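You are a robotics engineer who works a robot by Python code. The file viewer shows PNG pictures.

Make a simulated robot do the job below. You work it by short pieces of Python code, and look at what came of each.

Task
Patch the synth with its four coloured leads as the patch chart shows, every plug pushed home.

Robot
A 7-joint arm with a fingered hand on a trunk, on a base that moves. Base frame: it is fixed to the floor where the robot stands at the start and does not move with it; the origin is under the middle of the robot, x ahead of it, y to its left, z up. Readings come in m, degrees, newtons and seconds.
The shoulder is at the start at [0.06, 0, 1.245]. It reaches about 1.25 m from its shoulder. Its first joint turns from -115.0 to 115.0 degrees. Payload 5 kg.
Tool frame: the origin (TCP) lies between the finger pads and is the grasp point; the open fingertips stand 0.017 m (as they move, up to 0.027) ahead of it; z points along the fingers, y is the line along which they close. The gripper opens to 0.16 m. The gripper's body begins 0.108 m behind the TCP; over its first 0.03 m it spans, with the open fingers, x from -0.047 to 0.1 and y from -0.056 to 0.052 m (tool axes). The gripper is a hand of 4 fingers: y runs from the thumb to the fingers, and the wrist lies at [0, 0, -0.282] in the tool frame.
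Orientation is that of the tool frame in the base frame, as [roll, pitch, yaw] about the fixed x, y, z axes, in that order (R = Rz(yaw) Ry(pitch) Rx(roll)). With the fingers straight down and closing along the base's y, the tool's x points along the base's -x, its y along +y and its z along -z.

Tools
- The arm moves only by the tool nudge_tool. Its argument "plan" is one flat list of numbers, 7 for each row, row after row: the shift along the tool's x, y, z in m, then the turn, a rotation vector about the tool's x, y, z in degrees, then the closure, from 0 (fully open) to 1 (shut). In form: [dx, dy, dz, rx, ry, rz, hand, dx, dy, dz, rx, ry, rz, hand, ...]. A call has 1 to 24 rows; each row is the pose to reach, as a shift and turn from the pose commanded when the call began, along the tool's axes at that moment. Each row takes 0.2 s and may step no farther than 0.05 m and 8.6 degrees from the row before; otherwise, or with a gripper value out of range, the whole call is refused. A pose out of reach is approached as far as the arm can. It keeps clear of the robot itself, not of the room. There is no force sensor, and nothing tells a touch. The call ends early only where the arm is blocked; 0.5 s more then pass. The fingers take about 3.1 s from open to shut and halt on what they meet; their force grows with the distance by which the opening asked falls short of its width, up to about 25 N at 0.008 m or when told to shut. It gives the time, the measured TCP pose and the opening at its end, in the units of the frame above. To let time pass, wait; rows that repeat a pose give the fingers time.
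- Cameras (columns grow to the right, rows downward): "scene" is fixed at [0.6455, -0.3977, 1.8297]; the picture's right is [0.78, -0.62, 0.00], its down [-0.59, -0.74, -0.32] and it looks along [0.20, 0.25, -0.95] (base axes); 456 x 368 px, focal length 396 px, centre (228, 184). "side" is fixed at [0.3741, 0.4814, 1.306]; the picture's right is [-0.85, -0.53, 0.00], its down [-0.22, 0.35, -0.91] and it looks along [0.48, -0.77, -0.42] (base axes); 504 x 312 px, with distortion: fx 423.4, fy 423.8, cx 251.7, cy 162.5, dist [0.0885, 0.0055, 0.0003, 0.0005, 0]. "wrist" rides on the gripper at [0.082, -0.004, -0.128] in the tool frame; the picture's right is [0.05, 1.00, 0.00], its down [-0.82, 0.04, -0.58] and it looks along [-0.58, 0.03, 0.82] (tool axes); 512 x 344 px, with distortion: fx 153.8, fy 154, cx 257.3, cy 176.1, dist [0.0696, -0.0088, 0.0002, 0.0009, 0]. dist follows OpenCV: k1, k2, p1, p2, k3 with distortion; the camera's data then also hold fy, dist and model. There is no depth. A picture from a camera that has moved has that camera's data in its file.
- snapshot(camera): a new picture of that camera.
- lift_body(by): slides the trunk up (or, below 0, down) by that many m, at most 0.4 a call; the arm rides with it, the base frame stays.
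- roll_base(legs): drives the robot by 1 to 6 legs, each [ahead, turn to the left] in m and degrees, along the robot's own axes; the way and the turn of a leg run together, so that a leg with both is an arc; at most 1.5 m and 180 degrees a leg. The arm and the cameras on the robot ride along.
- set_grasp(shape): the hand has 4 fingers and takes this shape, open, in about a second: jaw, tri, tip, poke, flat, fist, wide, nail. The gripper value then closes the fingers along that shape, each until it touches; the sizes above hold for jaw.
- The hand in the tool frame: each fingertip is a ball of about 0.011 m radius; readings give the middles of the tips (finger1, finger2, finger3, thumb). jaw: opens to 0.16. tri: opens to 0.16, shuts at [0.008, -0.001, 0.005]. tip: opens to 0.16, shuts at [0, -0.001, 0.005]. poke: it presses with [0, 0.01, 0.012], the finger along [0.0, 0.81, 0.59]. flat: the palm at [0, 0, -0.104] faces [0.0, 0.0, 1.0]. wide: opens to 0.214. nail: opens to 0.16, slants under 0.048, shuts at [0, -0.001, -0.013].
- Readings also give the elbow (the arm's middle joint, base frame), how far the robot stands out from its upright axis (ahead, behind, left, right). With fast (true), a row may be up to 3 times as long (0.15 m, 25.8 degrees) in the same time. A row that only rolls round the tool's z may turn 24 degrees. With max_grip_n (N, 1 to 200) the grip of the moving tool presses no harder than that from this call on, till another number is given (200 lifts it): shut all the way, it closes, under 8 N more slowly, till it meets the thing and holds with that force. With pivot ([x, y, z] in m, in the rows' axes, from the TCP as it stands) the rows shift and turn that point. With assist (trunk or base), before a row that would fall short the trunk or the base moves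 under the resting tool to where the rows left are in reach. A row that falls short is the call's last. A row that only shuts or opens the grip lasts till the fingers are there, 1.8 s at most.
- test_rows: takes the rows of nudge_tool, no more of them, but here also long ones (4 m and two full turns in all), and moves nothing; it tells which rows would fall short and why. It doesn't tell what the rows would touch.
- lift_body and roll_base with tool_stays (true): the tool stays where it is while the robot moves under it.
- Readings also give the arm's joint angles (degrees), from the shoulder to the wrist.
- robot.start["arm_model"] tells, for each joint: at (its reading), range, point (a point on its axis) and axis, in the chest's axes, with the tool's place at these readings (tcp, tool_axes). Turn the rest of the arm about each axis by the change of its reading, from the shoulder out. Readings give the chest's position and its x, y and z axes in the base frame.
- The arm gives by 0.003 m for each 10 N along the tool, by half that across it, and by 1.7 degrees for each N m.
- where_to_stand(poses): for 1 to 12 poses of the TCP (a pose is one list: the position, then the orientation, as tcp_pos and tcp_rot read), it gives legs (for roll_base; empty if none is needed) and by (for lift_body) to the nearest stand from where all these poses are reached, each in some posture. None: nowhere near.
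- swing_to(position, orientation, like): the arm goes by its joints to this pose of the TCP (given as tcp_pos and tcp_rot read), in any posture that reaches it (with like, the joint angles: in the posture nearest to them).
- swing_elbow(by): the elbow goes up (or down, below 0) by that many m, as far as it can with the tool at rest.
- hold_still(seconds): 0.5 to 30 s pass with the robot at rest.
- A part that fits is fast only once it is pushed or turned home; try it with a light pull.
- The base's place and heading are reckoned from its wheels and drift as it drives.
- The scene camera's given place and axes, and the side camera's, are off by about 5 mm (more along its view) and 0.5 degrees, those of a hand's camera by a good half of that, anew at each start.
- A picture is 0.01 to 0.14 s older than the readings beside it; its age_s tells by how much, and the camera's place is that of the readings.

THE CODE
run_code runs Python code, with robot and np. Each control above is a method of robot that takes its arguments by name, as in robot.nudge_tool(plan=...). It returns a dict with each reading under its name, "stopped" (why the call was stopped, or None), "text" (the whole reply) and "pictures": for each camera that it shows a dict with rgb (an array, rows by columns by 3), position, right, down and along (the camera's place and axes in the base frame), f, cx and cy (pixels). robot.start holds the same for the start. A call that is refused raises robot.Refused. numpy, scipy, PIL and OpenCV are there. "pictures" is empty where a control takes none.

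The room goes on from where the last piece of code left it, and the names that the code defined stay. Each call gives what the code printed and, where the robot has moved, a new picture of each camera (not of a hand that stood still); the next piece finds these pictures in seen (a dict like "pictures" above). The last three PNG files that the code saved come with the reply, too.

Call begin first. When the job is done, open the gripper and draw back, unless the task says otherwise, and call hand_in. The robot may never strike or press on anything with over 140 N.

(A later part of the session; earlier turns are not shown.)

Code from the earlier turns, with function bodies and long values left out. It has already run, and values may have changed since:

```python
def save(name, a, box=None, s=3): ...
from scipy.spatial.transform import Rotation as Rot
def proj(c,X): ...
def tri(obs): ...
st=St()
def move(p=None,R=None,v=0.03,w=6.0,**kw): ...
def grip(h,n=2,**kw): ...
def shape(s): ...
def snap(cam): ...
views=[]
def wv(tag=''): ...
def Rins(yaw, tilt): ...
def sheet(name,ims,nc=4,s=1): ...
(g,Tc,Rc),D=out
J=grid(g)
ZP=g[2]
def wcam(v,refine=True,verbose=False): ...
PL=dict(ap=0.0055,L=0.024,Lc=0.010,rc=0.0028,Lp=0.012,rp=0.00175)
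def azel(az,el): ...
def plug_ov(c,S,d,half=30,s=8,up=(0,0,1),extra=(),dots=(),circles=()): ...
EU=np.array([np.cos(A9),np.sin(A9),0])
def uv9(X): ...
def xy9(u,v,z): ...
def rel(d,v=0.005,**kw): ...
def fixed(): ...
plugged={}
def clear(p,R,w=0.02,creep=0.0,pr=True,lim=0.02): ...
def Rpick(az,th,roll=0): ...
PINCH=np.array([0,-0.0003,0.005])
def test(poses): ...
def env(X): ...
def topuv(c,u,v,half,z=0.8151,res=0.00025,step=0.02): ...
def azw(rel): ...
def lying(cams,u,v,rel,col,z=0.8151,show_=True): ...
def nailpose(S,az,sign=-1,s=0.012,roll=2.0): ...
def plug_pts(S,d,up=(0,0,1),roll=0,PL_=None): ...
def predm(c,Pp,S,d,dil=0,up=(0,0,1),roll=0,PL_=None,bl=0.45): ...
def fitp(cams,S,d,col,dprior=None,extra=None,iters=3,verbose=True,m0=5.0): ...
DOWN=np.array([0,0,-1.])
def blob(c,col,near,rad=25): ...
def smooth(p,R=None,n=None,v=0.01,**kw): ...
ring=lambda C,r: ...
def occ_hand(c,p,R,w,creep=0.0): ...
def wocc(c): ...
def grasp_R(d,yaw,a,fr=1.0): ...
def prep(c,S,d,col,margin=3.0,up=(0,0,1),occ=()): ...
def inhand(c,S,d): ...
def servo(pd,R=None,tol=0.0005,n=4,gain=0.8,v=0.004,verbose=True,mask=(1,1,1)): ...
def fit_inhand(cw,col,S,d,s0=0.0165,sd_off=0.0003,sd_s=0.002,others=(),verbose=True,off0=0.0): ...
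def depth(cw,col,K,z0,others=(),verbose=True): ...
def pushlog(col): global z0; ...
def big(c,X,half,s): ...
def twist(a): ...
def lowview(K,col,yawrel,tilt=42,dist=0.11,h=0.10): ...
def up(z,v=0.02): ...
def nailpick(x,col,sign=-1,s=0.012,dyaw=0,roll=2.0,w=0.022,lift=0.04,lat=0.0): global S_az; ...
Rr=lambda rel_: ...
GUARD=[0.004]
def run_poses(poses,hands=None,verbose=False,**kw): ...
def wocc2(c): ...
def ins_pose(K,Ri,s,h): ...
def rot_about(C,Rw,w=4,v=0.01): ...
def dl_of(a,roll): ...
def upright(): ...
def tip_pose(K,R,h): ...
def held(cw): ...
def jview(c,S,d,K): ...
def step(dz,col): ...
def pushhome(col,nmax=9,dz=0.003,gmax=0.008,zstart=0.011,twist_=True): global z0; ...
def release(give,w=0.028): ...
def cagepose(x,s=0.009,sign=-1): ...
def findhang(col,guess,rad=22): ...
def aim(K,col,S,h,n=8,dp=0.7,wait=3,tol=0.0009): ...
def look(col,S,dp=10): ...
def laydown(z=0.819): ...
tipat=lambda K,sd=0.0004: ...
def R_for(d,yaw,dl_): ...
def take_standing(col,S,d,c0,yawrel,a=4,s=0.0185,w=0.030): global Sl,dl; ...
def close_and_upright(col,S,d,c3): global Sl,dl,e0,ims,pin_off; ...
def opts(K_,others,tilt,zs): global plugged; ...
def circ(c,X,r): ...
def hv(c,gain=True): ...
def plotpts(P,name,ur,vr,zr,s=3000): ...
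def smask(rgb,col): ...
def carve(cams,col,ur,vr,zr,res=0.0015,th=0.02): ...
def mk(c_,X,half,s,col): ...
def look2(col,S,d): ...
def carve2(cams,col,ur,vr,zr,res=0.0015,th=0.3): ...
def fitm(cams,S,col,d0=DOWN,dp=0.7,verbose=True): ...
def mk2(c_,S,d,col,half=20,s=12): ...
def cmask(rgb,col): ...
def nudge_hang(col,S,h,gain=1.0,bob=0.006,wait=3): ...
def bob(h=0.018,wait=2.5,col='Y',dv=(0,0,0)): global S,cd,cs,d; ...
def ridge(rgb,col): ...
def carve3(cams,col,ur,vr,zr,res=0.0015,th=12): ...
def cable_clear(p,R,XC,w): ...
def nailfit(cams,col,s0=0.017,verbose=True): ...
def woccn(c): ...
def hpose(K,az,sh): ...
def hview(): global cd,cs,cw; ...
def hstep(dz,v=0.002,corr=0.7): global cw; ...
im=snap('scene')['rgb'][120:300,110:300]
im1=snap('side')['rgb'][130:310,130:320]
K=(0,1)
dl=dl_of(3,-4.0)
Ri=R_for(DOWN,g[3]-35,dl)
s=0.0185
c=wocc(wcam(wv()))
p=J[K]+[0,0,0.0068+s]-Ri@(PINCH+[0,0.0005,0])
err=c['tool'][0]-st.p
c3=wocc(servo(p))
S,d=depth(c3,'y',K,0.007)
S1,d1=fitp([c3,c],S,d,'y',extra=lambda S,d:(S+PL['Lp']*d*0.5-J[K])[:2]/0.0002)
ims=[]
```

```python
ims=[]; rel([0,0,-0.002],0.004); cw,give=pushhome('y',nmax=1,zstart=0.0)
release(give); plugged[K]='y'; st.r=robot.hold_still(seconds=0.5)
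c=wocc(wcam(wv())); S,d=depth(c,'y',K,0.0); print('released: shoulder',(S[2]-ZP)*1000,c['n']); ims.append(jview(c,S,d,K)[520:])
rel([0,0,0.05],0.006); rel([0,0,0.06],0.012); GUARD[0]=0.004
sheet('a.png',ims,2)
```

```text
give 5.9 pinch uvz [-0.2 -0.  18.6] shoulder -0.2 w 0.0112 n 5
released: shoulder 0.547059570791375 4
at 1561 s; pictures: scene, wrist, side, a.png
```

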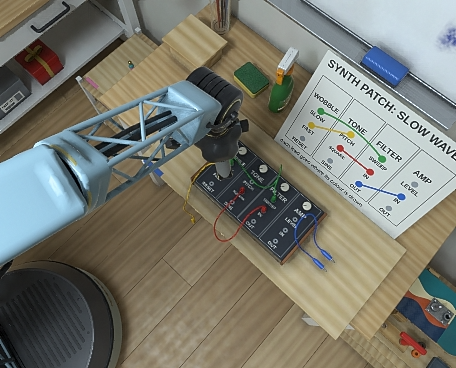

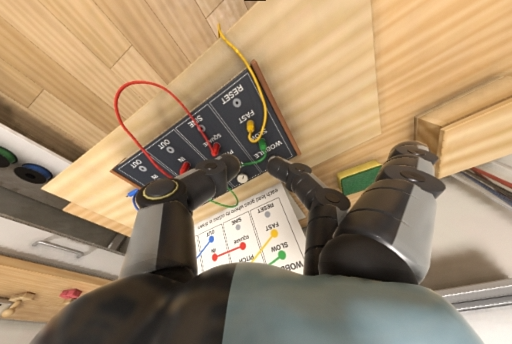

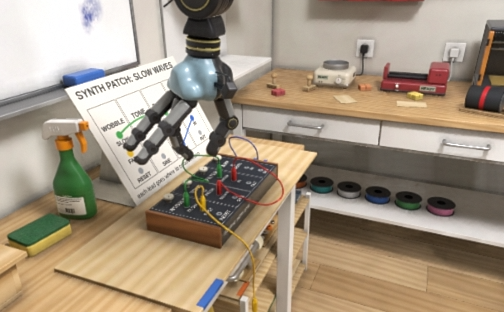

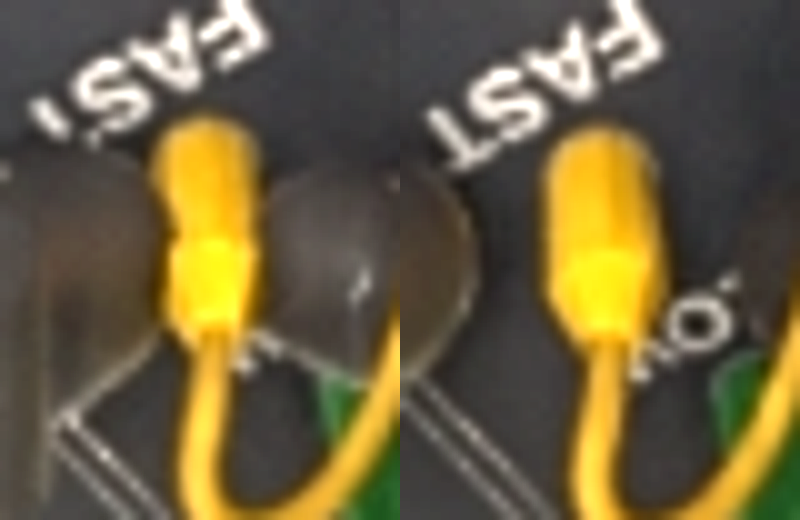

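```python
Rg=Rins(g[3]+10,34); fw=azel(g[3]+10,0)
smooth(xy9(-0.28,0.02,0.98),Rr(10),v=0.018)
W=[(xy9(-0.30,0.0,0.74),Rr(10)),(xy9(-0.26,0.0,0.65),Rg)]; print(test(W)[:100])
smooth(*W[0],v=0.018); grip(1-0.04/0.16,1); smooth(*W[1],v=0.015); st.r=robot.hold_still(seconds=1.0)
print(st.r['joint angles'])
cA=wocc(wcam(wv(),refine=False)); cs,cd=fixed()
save('a.png',cA['rgb'],(156,100,356,280),4); save('b.png',cs['rgb'],(160,180,230,250),8)
```

```text
every row is in reach
fingertips at the last pose, as now bent (base frame): [[0.566, -0.03, 0.644],
[70.1, 93.5, 44.9, 115.2, -158.6, 30.8, -20.3]
at 1572 s; pictures: scene, wrist, side, a.png, b.png
```

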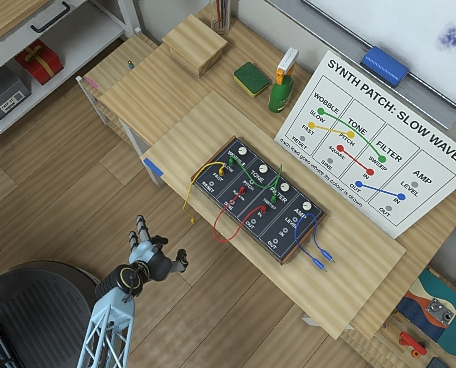

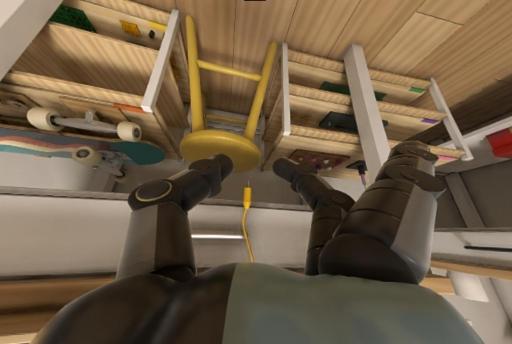

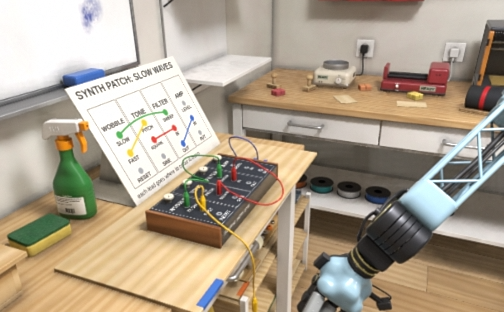

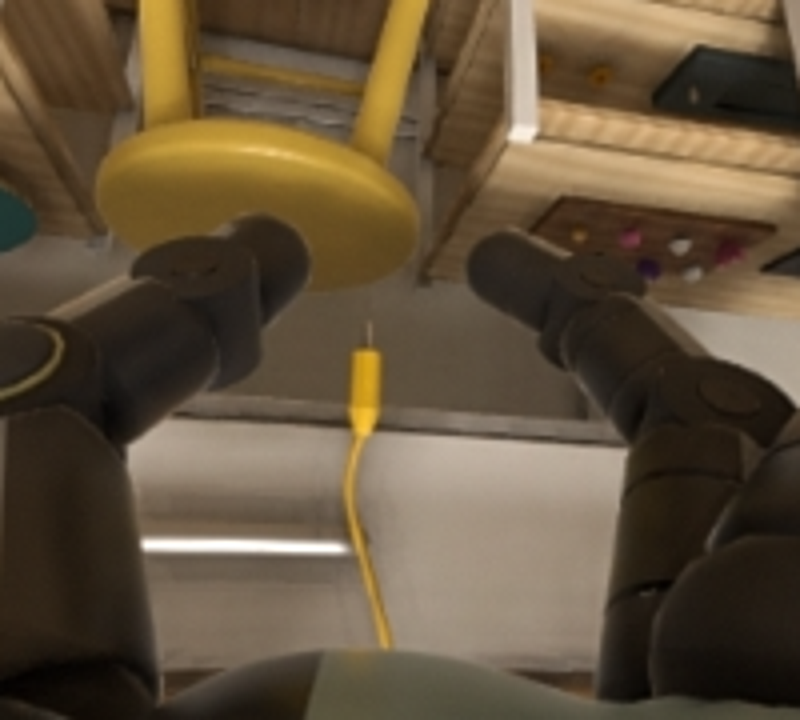

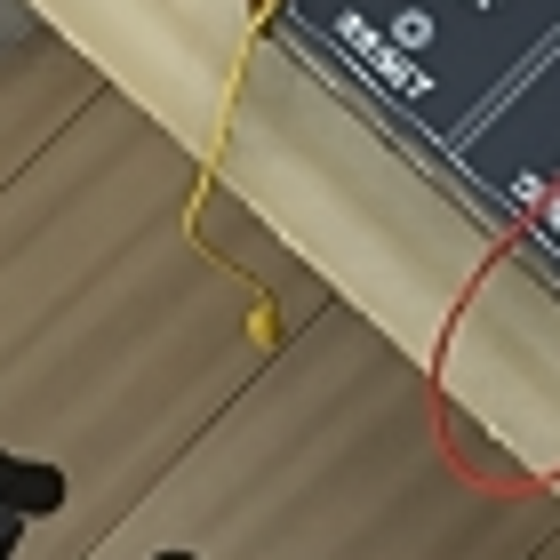

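```python
X,e=tri([(cA,np.array([247.2,197.])),(cs,np.array([192.3,220.]))]); print(uv9(X),e)
S,d=fitp([cA,cs],X+0.014*DOWN,DOWN,'y',dprior=(DOWN,2)); Sh=S.copy()
smooth(xy9(-0.30,0.0,0.76),Rr(10),v=0.018); smooth(xy9(-0.30,0.0,1.12),Rr(10),v=0.025)
def reposture(like,p=None,R=None):
    p=st.p if p is None else p; R=st.R if R is None else R
    st.r=robot.swing_to(position=[float(x) for x in p],orientation=[float(x) for x in Rot.from_matrix(R).as_euler('xyz',degrees=True)],like=like); st.p=np.array(p); st.R=R.copy(); print(st.r['joint angles'],st.r['tcp_pos'],st.r['stopped'])
print(st.r['joint angles'])
reposture([18,20,5,115,-5,45,-88])
smooth(xy9(-0.30,0.0,0.74),Rr(10),v=0.025); print(st.r['joint angles'])
pg=S-0.018*DOWN-Rg@PINCH; clear(pg,Rg,0.04,lim=0.04)
smooth(pg-0.10*fw,Rg,v=0.015); st.r=robot.hold_still(seconds=1.0); print(st.r['joint angles'])
cA=wocc(wcam(wv(),refine=False)); cs,cd=fixed()
S,d=fitp([cA,cs],S,DOWN,'y',dprior=(DOWN,2))
sheet('a.png',[plug_ov(cA,S,d,25,10),plug_ov(cs,S,d,25,10)],2)
```

```text
[-0.158   0.0104  0.6569] [array([0.5, 0.1]), array([0.2, 0.2])]
y S [ 0.7356 -0.1124  0.6415] uv [-0.1569  0.0092  0.6415] d [ 0.0051  0.0101 -0.9999] dil [-0.22 -0.33] rms 0.115
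[67.0, 36.6, 67.5, 116.8, -41.7, 55.4, -86.0]
[38.2, 21.0, 27.4, 117.0, -13.2, 45.0, -111.2] [0.5961, -0.1438, 1.1192] None
[20.4, 58.3, 6.0, 113.9, -31.6, 9.4, -94.2]
{'body': (28.2, 'board')}
[28.5, 71.9, 4.1, 115.6, -34.6, -37.2, -103.2]
y S [ 0.736  -0.1103  0.6402] uv [-0.1562  0.0112  0.6402] d [-0.0117  0.033  -0.9994] dil [-0.81 -0.45] rms 0.134
at 1587 s; pictures: scene, wrist, side, a.png
```

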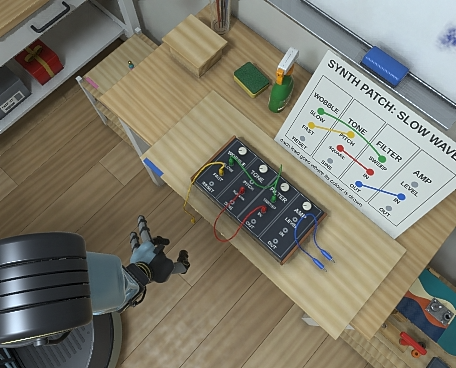

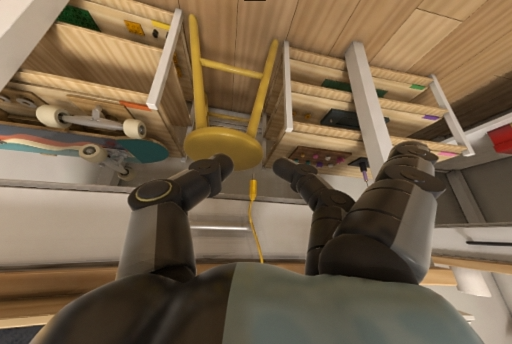

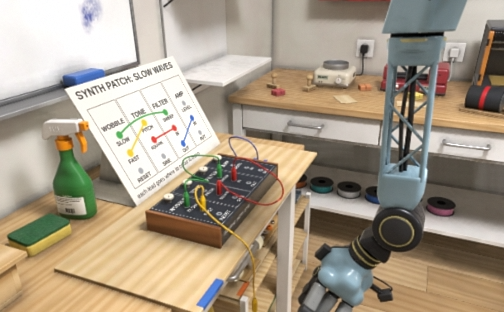

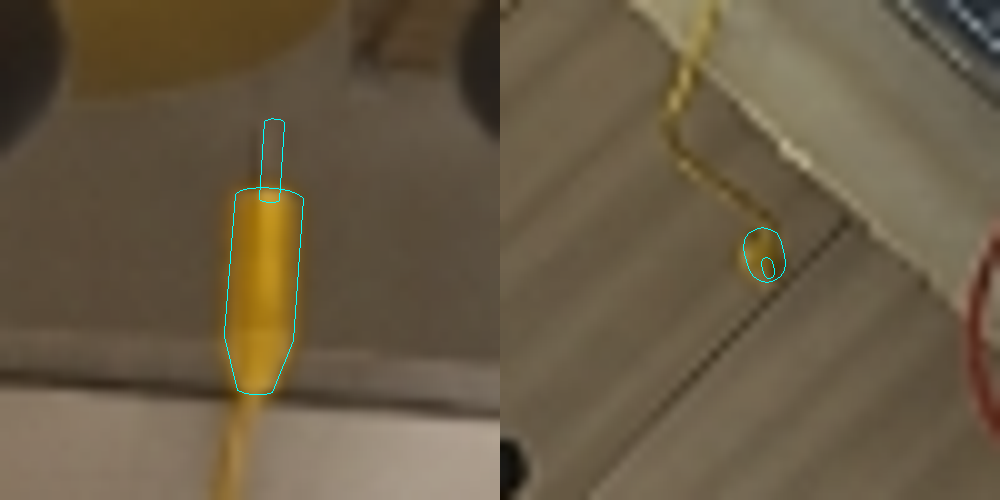

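```python
err=cA['tool'][0]-st.p; pg=S-0.018*DOWN-Rg@(PINCH+[0,0.0005,0])
smooth(pg-0.04*fw-err,Rg,v=0.01); st.r=robot.hold_still(seconds=0.7)
cB=wocc(wcam(wv(),refine=False)); cs,cd=fixed()
S,d=fitp([cA,cB,cs],S,DOWN,'y',dprior=(DOWN,1)); err=cB['tool'][0]-st.p; pg=S-0.018*d-Rg@(PINCH+[0,0.0005,0])
smooth(pg-err,Rg,v=0.006); grip(1-0.026/0.16,1); st.r=robot.hold_still(seconds=1.0)
c3=wocc(wcam(wv(),refine=False)); cs,cd=fixed(); inhand(c3,S,d)
S1,d1=fitp([c3],S,DOWN,'y',dprior=(DOWN,0.5)); inhand(c3,S1,d1)
S3,d3=fitp([c3,cs],S,DOWN,'y',dprior=(DOWN,1)); inhand(c3,S3,d3)
p_,R_=c3['tool']; ft=np.array(st.r['fingertips'])
sheet('b.png',[plug_ov(c3,S,d,25,12),plug_ov(c3,S3,d3,25,12),plug_ov(cs,S,d,25,12,circles=[(p_+R_@ft[1],0.0105,'magenta'),(p_+R_@ft[3],0.0122,'magenta')])],3)
```

```text
y S [ 0.7356 -0.1109  0.6397] uv [-0.1567  0.0107  0.6397] d [-0.001   0.0031 -1.    ] dil [-0.8  -0.81 -0.55] rms 0.134
pinch 19.0 mm from shoulder, axis offset [ 0.1  1.4 -0. ] a 34.0 roll 0.0
y S [ 0.7424 -0.1098  0.636 ] uv [-0.1498  0.0107  0.636 ] d [-0.0022 -0.0041 -1.    ] dil [-0.44] rms 0.154
pinch 22.6 mm from shoulder, axis offset [-5.6  0.4  3.8] a 34.2 roll -0.4
y S [ 0.7357 -0.112   0.6398] uv [-0.1567  0.0096  0.6398] d [-0.0002 -0.0023 -1.    ] dil [-0.76 -0.79] rms 0.172
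pinch 18.8 mm from shoulder, axis offset [ 0.2  0.5 -0.1] a 34.1 roll -0.3
at 1593 s; pictures: scene, wrist, side, b.png
```

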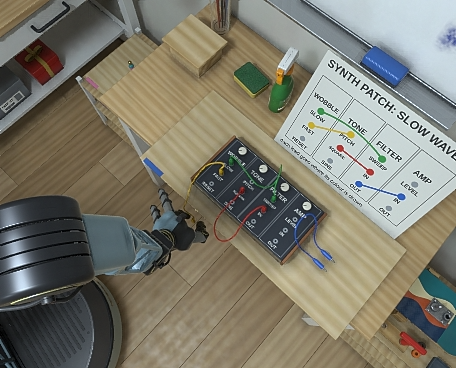

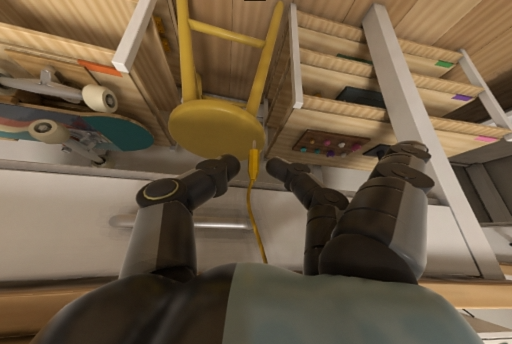

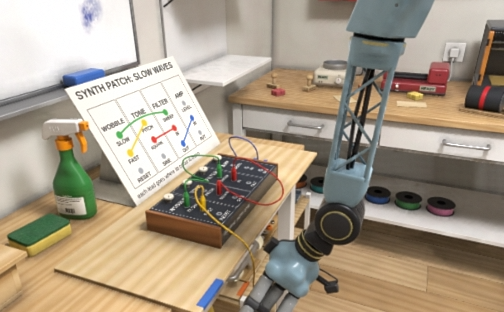

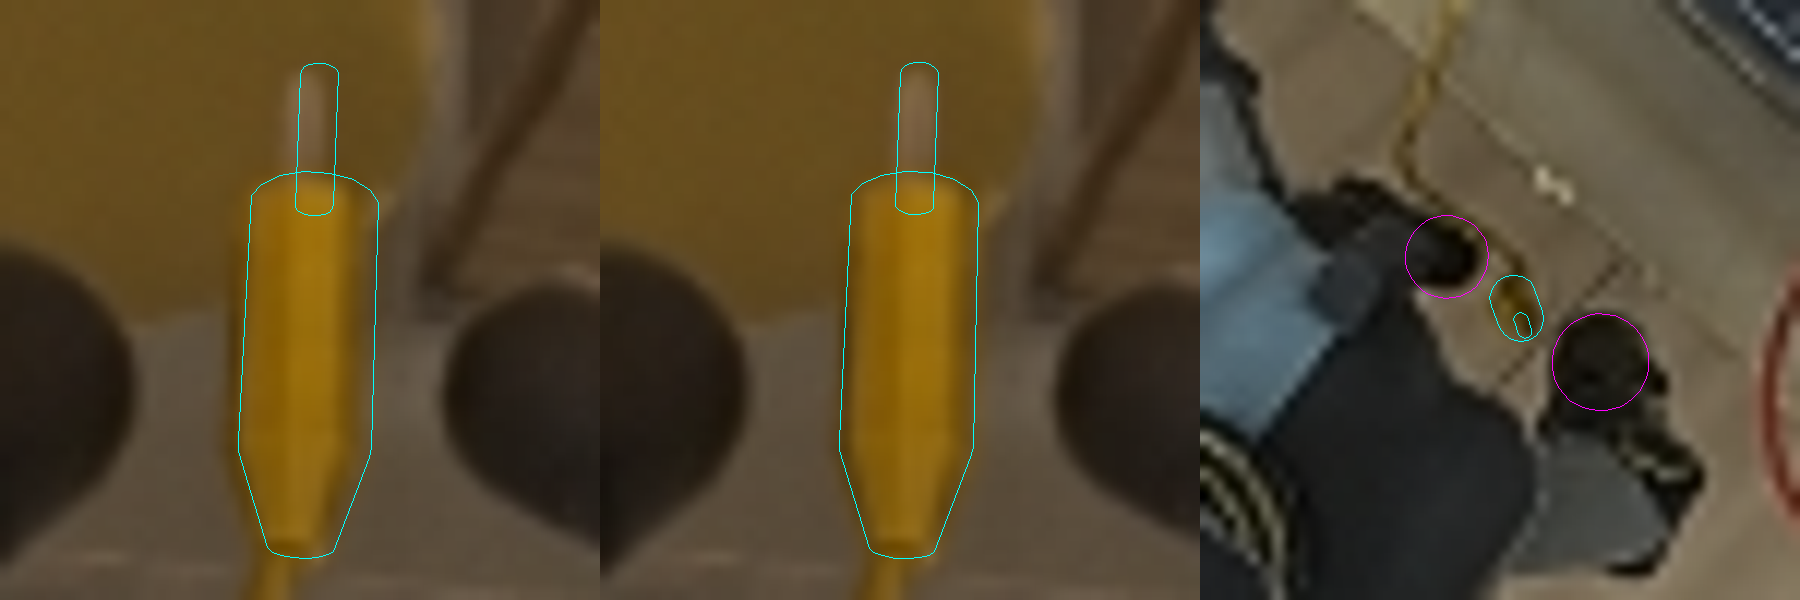

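```python
grip(1-0.018/0.16,1); grip(1.0,1,max_grip_n=7); st.r=robot.hold_still(seconds=0.7)
print(st.r['gripper_width'],st.r['fingertips'])
c2=wocc(wcam(wv(),refine=False)); K=(1,0)
dl=dl_of(34,-4.0); Sl=PINCH+np.array([0,0.0003,0])+0.0185*dl
save('a.png',hv(c2),None,1)
```

```text
0.008 [[0.0308, 0.1057, 0.0016], [-0.0002, 0.014, 0.0058], [-0.0303, 0.1033, 0.0017], [0.0005, -0.015, 0.0041]]
at 1597 s; pictures: scene, wrist, side, a.png
```

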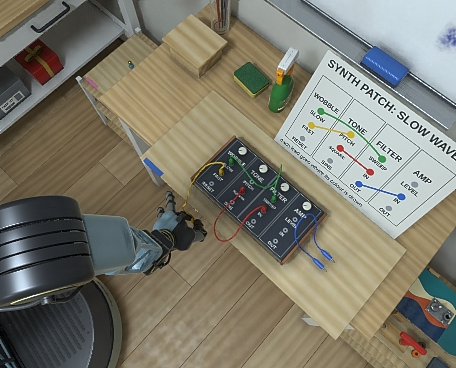

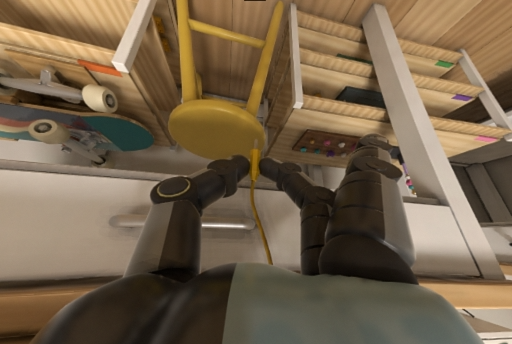

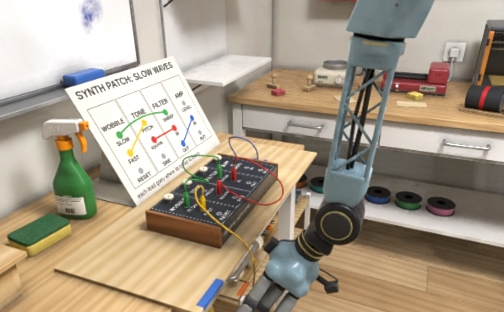

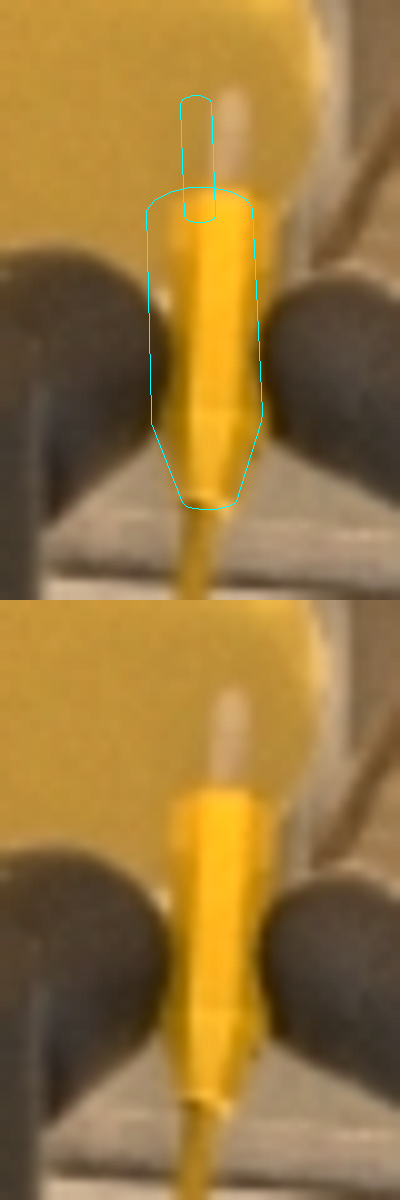

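```python
smooth(st.p-0.08*fw+[0,0,0.05],Rg,v=0.008)
smooth(xy9(-0.24,0.02,0.84),Rg,v=0.012)
smooth(xy9(-0.20,0.03,1.0),Rg,v=0.012)
smooth(xy9(-0.05,0.03,1.13),Rg,v=0.012); print(st.r['joint angles'],st.r['gripper_width'])
Rg2=Rins(g[3]+22,34)
smooth(xy9(0.05,0.03,1.07),Rg2,v=0.01); smooth(xy9(0.055,0.0,0.99),Rg2,v=0.01)
st.r=robot.hold_still(seconds=0.7); print(st.r['joint angles'],st.r['gripper_width'])
cw=wocc(wcam(wv())); cs,cd=fixed(); S4,d4=fit_inhand(cw,'y',*held(cw),s0=0.0185,sd_s=0.001)
save('a.png',cd['rgb'],(80,60,330,270),4); save('b.png',hv(cw),None,1)
```

```text
[49.1, 40.6, 51.9, 105.3, -42.5, 20.2, -84.9] 0.008
[44.0, 65.1, 53.2, 84.2, -46.7, 26.8, -105.5] 0.008
pinch 19.0 mm from shoulder, axis offset [0.  1.1 0.1] a 32.0 roll -3.0
   tip-jack (u,v,z) mm [59.47 73.85 98.32] lean u,v deg [ 2.9 -1.8]
at 1614 s; pictures: scene, wrist, side, a.png, b.png
```

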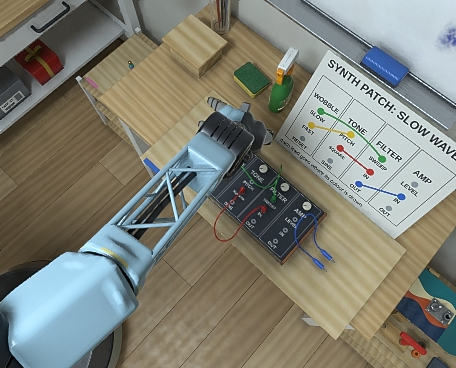

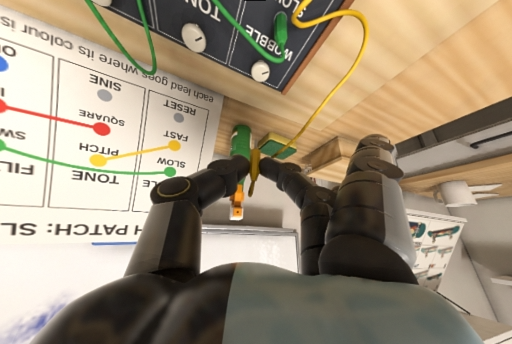

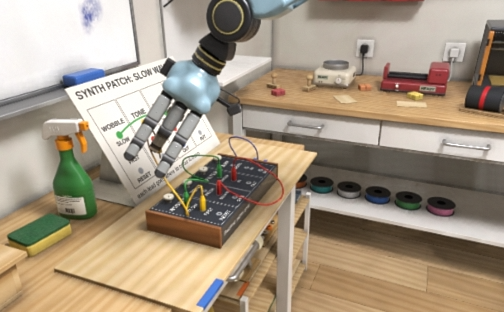

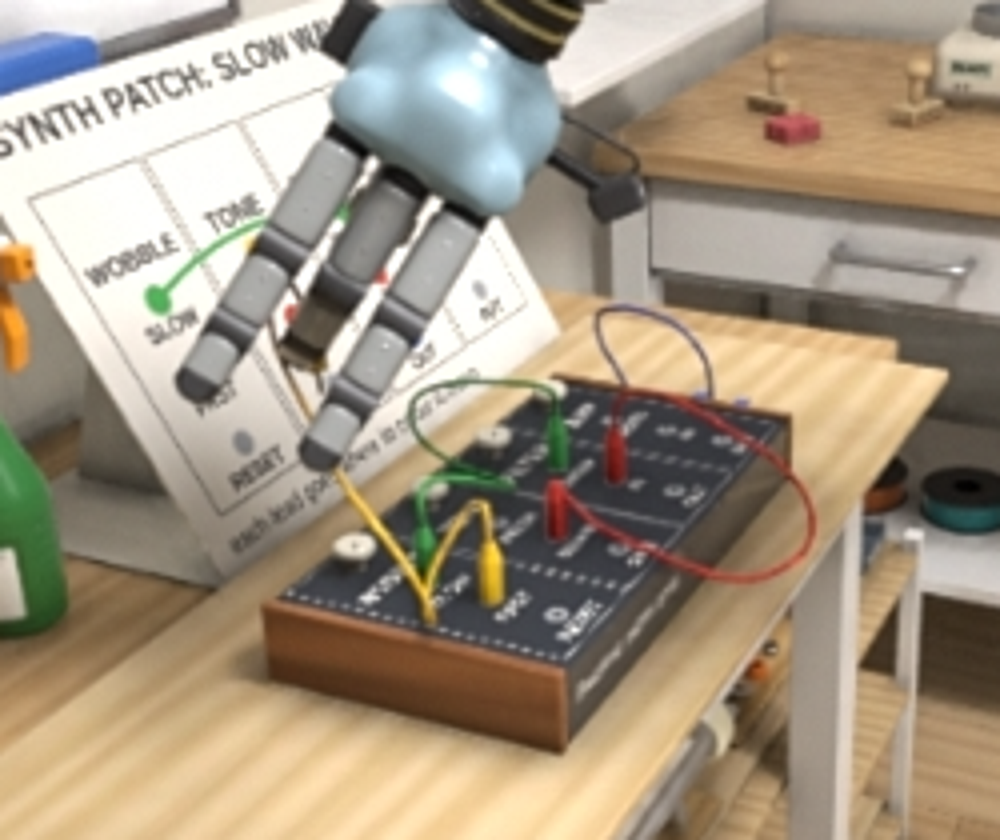

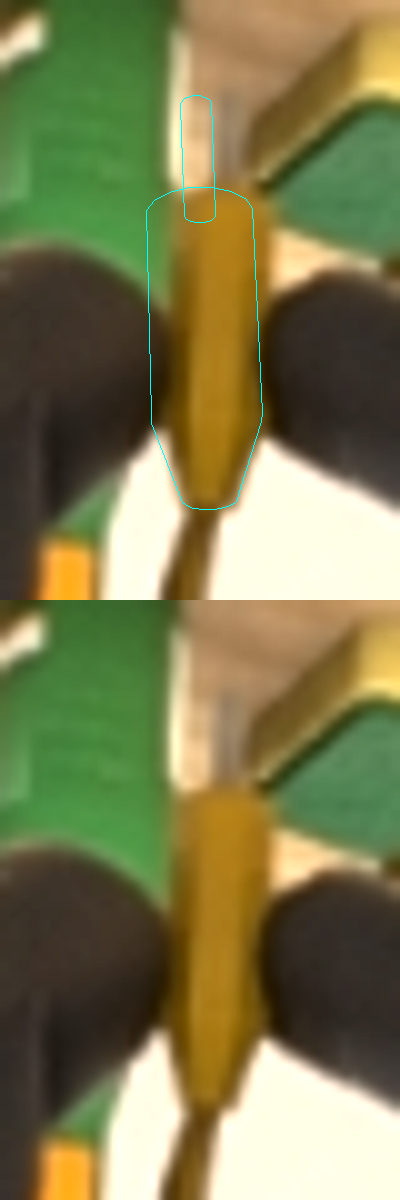

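```python
smooth(xy9(0.0,-0.06,0.96),Rg2,v=0.008); smooth(J[K]+[0,0,0.075]-0.012*EU,Rg2,v=0.006)
grip(1.0,2,max_grip_n=22); st.r=robot.hold_still(seconds=0.7); print(st.r['gripper_width'],st.r['fingertips'])
cw=wocc(wcam(wv())); cs,cd=fixed()
dl=dl_of(34,1.0); Sl=PINCH+np.array([0,0.001,0])+0.0187*dl
save('b.png',hv(cw),None,1); save('a.png',cw['rgb'],(170,70,400,220),5)
for roll in (1,-4):
  for yw in (20,25,30,35):
    dl_=dl_of(34,roll); R=R_for(DOWN,g[3]+yw,dl_); out=[]
    for sh in (0.012,0.006,0.0):
        o=clear(J[K]+[0,0,sh+0.0187]-R@PINCH,R,0.009,1,pr=False); out.append({k:v for k,v in o.items() if v[0]<8 and 'tip' not in k})
    print(roll,yw,out)
```

```text
0.0075 [[0.0297, 0.1047, 0.0008], [0.0002, 0.0131, 0.0045], [-0.0302, 0.1051, 0.0004], [-0.0004, -0.0145, 0.003]]
1 20 [{'idle1': (1.7, 'plugs')}, {'idle1': (-3.2, 'synth')}, {'idle1': (-9.2, 'synth'), 'idle3': (6.0, 'plugs')}]
1 25 [{'idle1': (2.8, 'synth')}, {'idle1': (-3.2, 'synth')}, {'idle1': (-9.2, 'synth'), 'idle3': (5.6, 'plugs')}]
1 30 [{'idle1': (2.8, 'synth')}, {'idle1': (-3.2, 'synth'), 'idle3': (5.1, 'plugs')}, {'fing': (7.9, 'plugs'), 'idle1': (-9.2, 'synth'), 'idle3': (1.2, 'plugs')}]
1 35 [{'fing': (7.1, 'plugs'), 'idle1': (2.8, 'synth'), 'idle3': (6.1, 'plugs')}, {'fing': (6.1, 'plugs'), 'idle1': (-3.2, 'synth'), 'idle3': (2.4, 'plugs')}, {'fing': (5.1, 'plugs'), 'idle1': (-9.2, 'synth'), 'idle3': (-1.2, 'plugs')}]
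-4 20 [{'idle1': (4.2, 'plugs')}, {'idle1': (4.2, 'plugs')}, {'thumb': (3.9, 'plugs'), 'idle1': (-0.9, 'synth')}]
-4 25 [{}, {'idle1': (5.1, 'synth')}, {'thumb': (3.8, 'plugs'), 'idle1': (-0.9, 'synth')}]
-4 30 [{}, {'fing': (7.9, 'plugs'), 'idle1': (5.1, 'synth')}, {'thumb': (4.0, 'plugs'), 'fing': (6.1, 'plugs'), 'idle1': (-0.9, 'synth'), 'idle3': (4.3, 'plugs')}]
-4 35 [{'fing': (6.8, 'plugs')}, {'fing': (5.2, 'plugs'), 'idle1': (5.1, 'synth'), 'idle3': (6.1, 'plugs')}, {'thumb': (5.0, 'plugs'), 'fing': (3.3, 'plugs'), 'idle1': (-0.9, 'synth'), 'idle3': (1.9, 'plugs')}]
at 1620 s; pictures: scene, wrist, side, b.png, a.png
```

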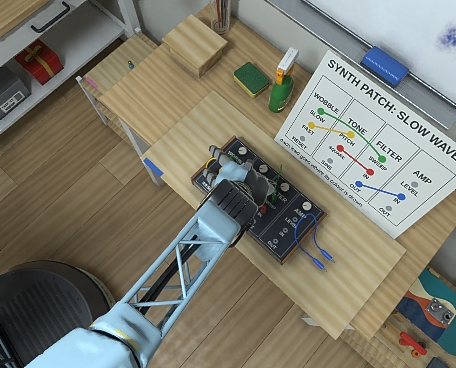

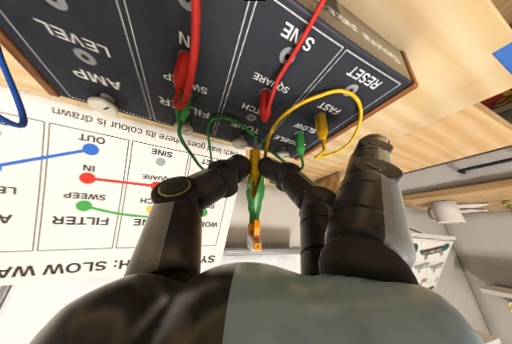

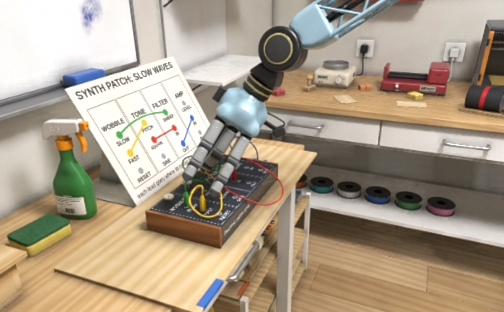

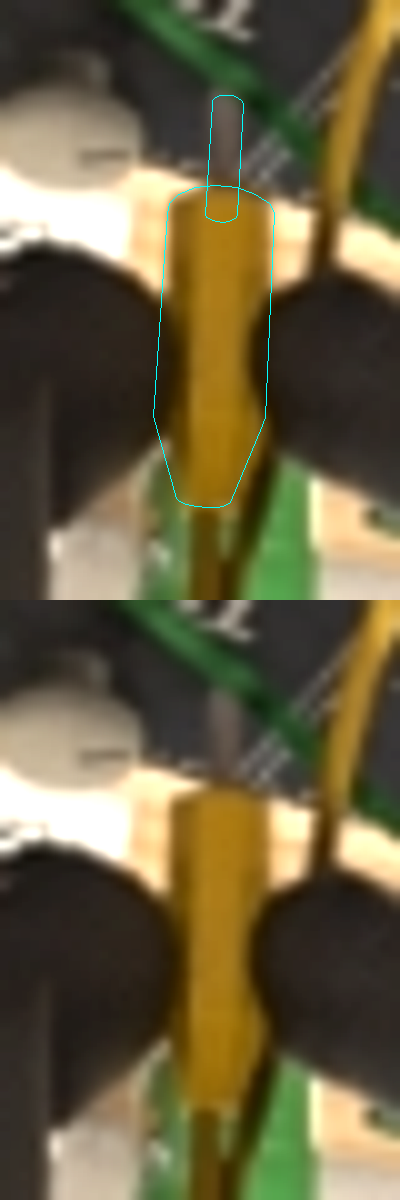

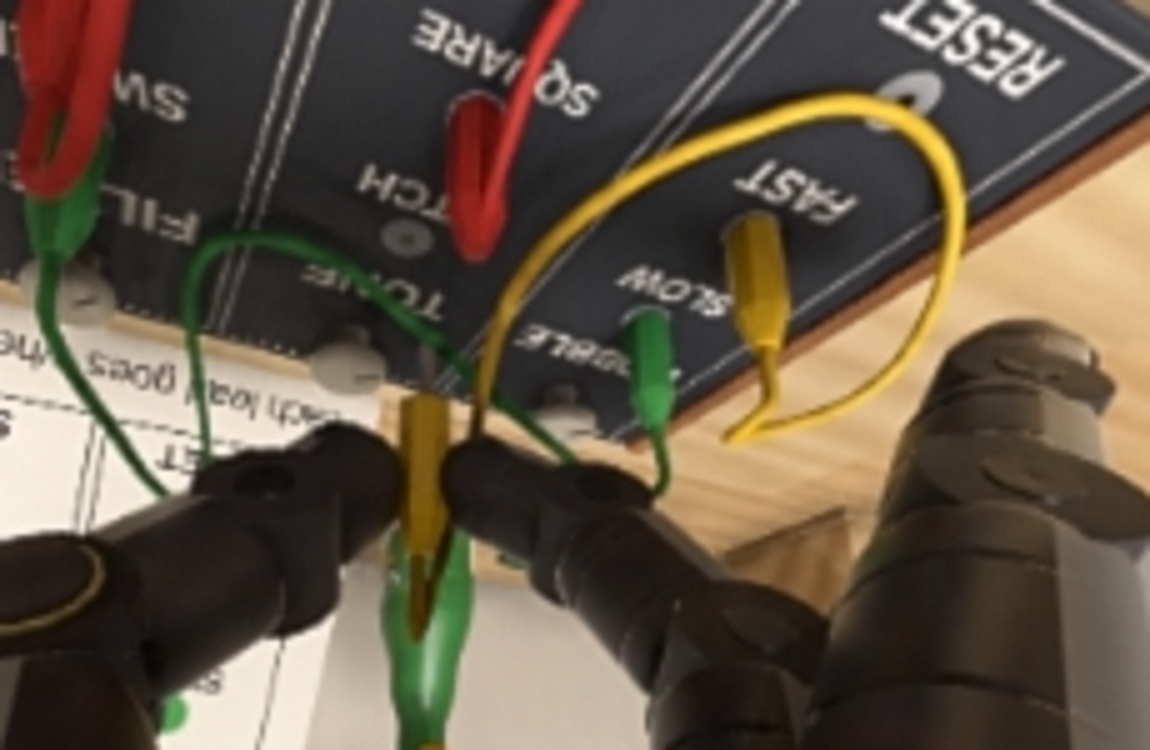

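```python
cands=[]
for i,v in list(enumerate(views))[-45:]:
    cc=wcam(v,refine=False); u=proj(cc,J[K]+[0,0,0.025]); dist=np.linalg.norm(cc['position']-J[K])
    if 20<u[0]<490 and 5<u[1]<165 and dist<0.45: cands.append(i); print(i,u.round(),uv9(cc['position']).round(2),round(dist,2))
```

```text
225 [244. 147.] [-0.13  0.11  0.98] 0.26
226 [260. 153.] [-0.1   0.11  0.99] 0.25
227 [257. 146.] [-0.11  0.11  0.98] 0.25
228 [257. 145.] [-0.11  0.11  0.97] 0.24
229 [257. 142.] [-0.11  0.11  0.97] 0.24
230 [257. 142.] [-0.11  0.11  0.97] 0.24
231 [258. 141.] [-0.11  0.11  0.97] 0.24
232 [258. 140.] [-0.11  0.11  0.97] 0.24
233 [257. 138.] [-0.11  0.11  0.96] 0.24
234 [257. 138.] [-0.11  0.11  0.97] 0.24
235 [257. 138.] [-0.11  0.11  0.97] 0.24
236 [258. 137.] [-0.11  0.11  0.97] 0.24
237 [258. 137.] [-0.11  0.11  0.97] 0.24
238 [258. 136.] [-0.11  0.11  0.96] 0.24
239 [258. 136.] [-0.11  0.11  0.96] 0.24
240 [258. 136.] [-0.11  0.11  0.96] 0.24
241 [258. 135.] [-0.11  0.11  0.96] 0.24
242 [258. 135.] [-0.11  0.11  0.96] 0.24
243 [257. 138.] [-0.12  0.13  0.98] 0.27
264 [251. 135.] [-0.15 -0.13  0.99] 0.21
at 1620 s; pictures: none, as the robot has not moved
```

```python
c1_=wcam(views[243]); rg=((-0.04,0.06),(-0.14,0.01),(0.852,0.93))
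P,XG=carve3([c1_,cw],'g',*rg,th=9,res=0.001); print(len(P)); plotpts(P,'a.png',*rg,s=5000)
```

```text
11106
at 1620 s; pictures: a.png
```

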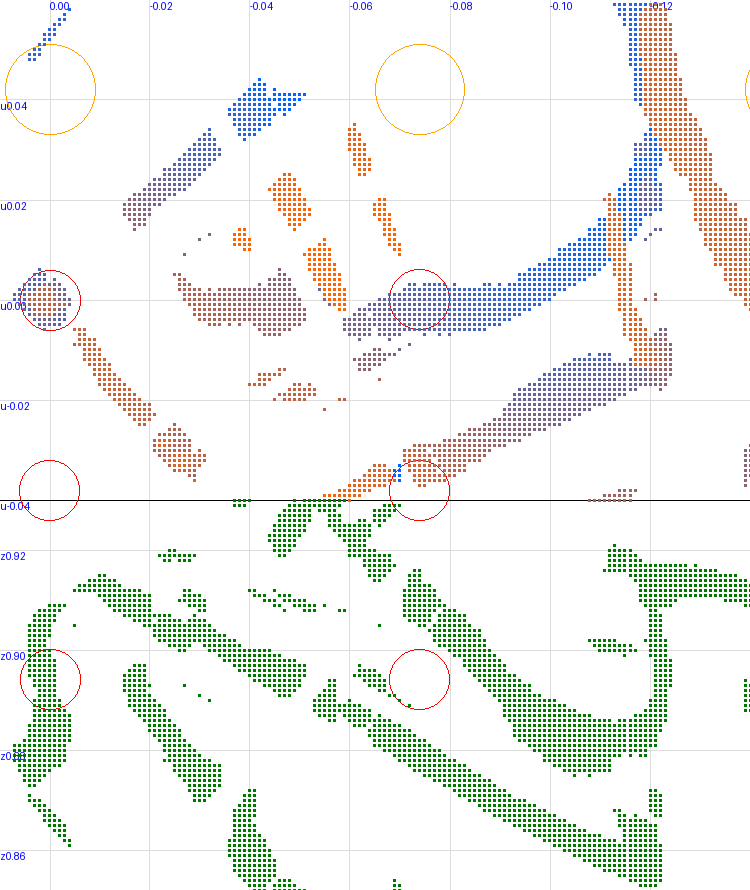

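```python
grip(1.0,1,max_grip_n=9)
dl=dl_of(34,0.3); Sl=PINCH+np.array([0,0.0011,0])+0.0187*dl
Ri=R_for(DOWN,g[3]+25,dl); p=tip_pose(K,Ri,0.005); pf=p-0.013*EU
clear(pf,Ri,0.009,0.8,lim=0.012); clear(p+0.004*EU,Ri,0.009,0.8,lim=0.012)
GUARD[0]=0.0; err=cw['tool'][0]-st.p
smooth(pf+[0,0,0.035]-err,Ri,v=0.005); smooth(pf-err,Ri,v=0.004); st.r=robot.hold_still(seconds=0.5)
c1=wocc(wcam(wv())); err=c1['tool'][0]-st.p
smooth(p+0.004*EU-err,Ri,v=0.003); smooth(p-err,Ri,v=0.003); st.r=robot.hold_still(seconds=0.5)
cb=wocc(servo(p)); e0=cb['tool'][0]-st.p; print(st.r['gripper_width'],st.r['fingertips'])
sheet('a.png',[hv(c1),hv(cb)],2); save('b.png',cb['rgb'],(170,70,400,220),5)
```

```text
{'fingtip': (5.0, 'plugs'), 'fing': (11.0, 'plugs')}
{'idle1': (8.7, 'plugs')}
servo 3 left [-0.29  0.4   0.17] n 1
0.0063 [[0.0302, 0.1016, 0.0029], [-0.0003, 0.0138, 0.0065], [-0.0296, 0.1063, 0.0002], [0.0, -0.0148, 0.0042]]
at 1630 s; pictures: scene, wrist, side, a.png, b.png
```

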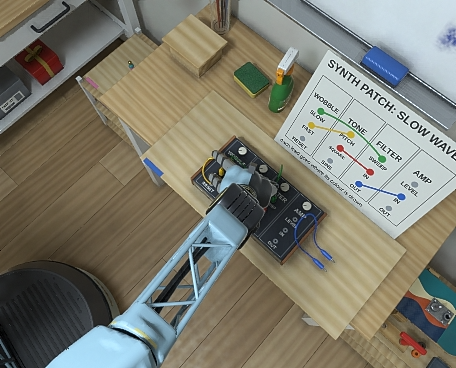

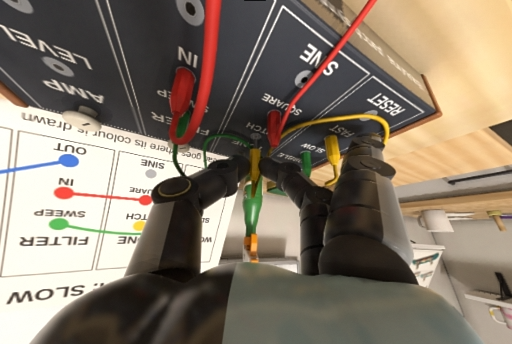

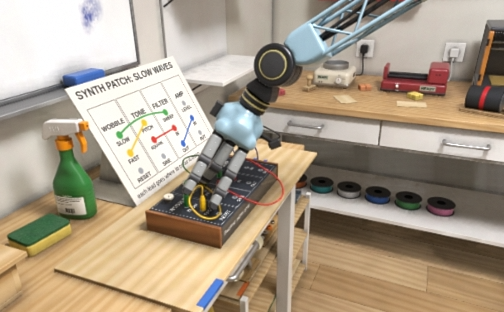

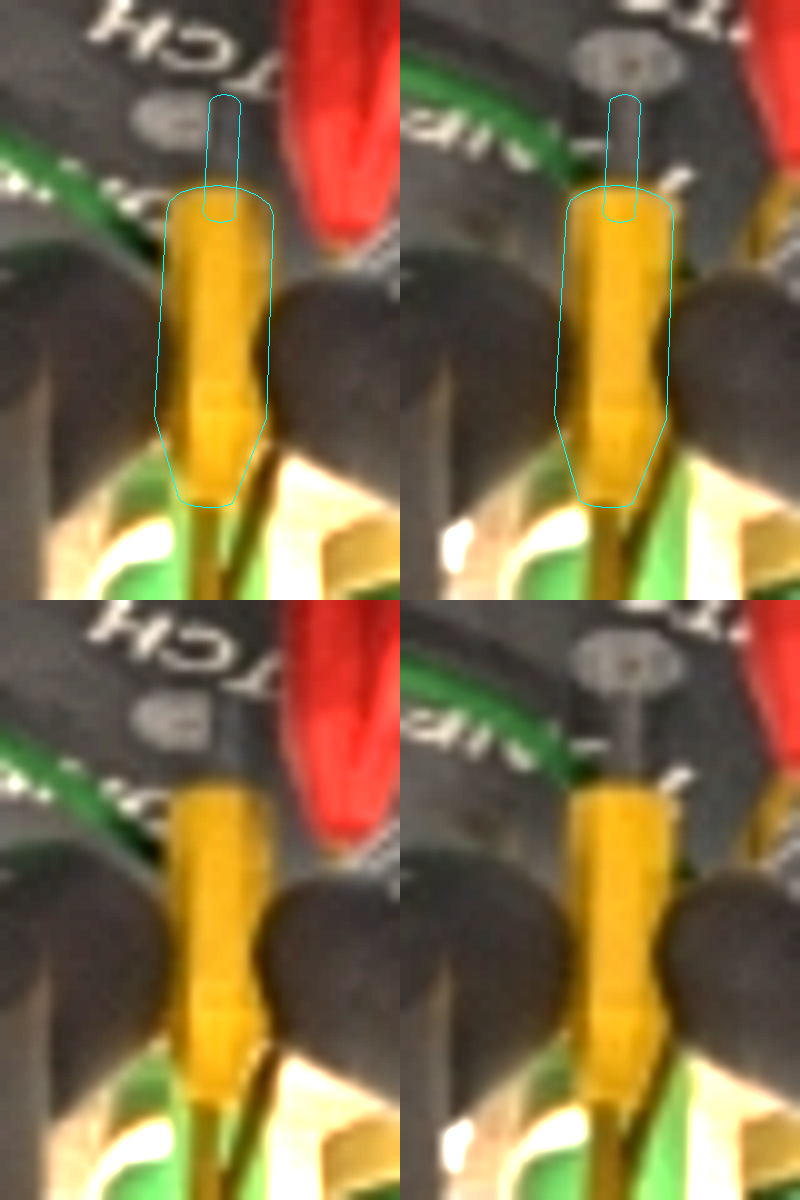

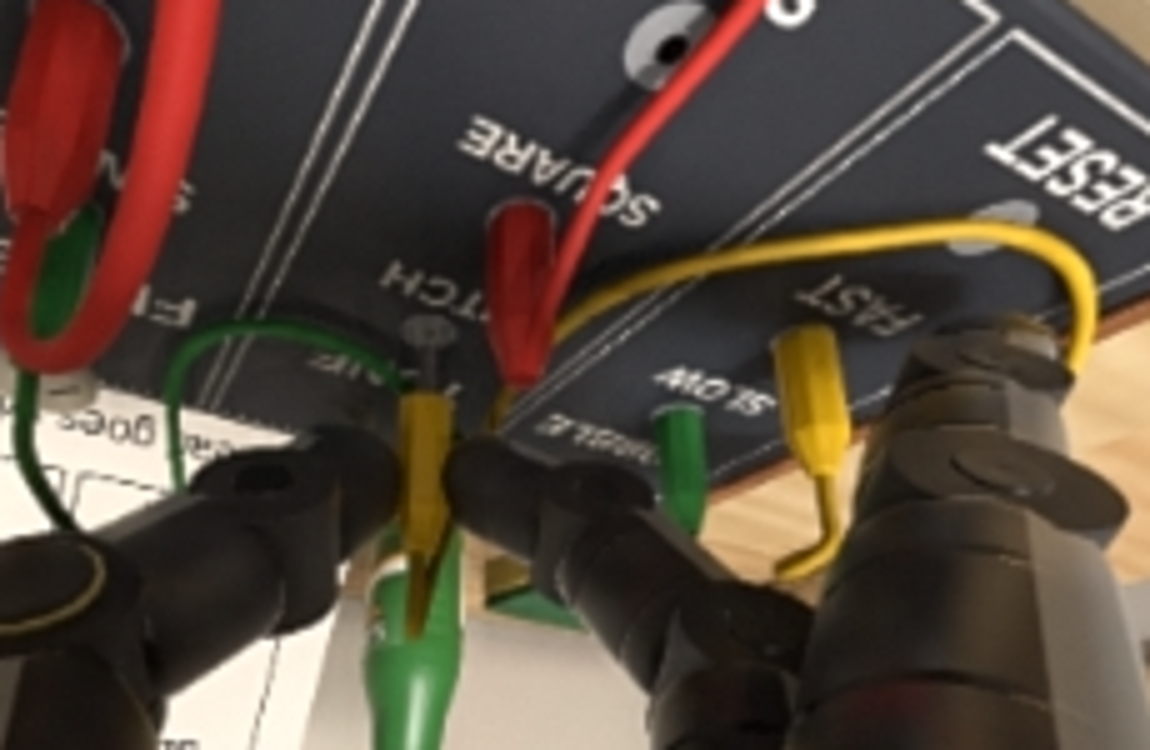

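```python
def tstep(dz,col,v=0.002):
    rel([0,0,-dz],v); st.r=robot.hold_still(seconds=0.5); cw=wocc(wcam(wv())); Sx,dx_=held(cw); p_,R_=cw['tool']
    print('n',cw['n'],'give',((p_-st.p-e0)*1000).round(1),'rigid tip',((uv9(Sx+PL['Lp']*dx_)-uv9(J[K]))*1000).round(1),'pinch',((uv9(p_+R_@PINCH)-uv9(J[K]))*1000).round(1),st.r['gripper_width'],'idle1 %.1f'%(((p_+R_@np.array(st.r['fingertips'][0]))[2]-0.0103-ZP)*1000)); ims.append(hv(cw)); return cw
ims=[]; rel(0.0004*st.R[:,1],0.002)
cw=tstep(0.004,'y'); cw=tstep(0.002,'y'); cw=tstep(0.0015,'y')
sheet('a.png',ims,4)
```

```text
n 1 give [ 0.1  0.9 -0. ] rigid tip [0.3 1.  0.8] pinch [ 0.8 -0.2 33.5] 0.0063 idle1 7.8
n 1 give [0.6 0.5 0.2] rigid tip [ 0.7  0.5 -1. ] pinch [ 1.2 -0.6 31.7] 0.0063 idle1 5.9
n 1 give [1.2 1.  1. ] rigid tip [ 1.5  0.9 -1.7] pinch [ 1.9 -0.2 31.1] 0.0063 idle1 5.3
at 1634 s; pictures: scene, wrist, side, a.png
```

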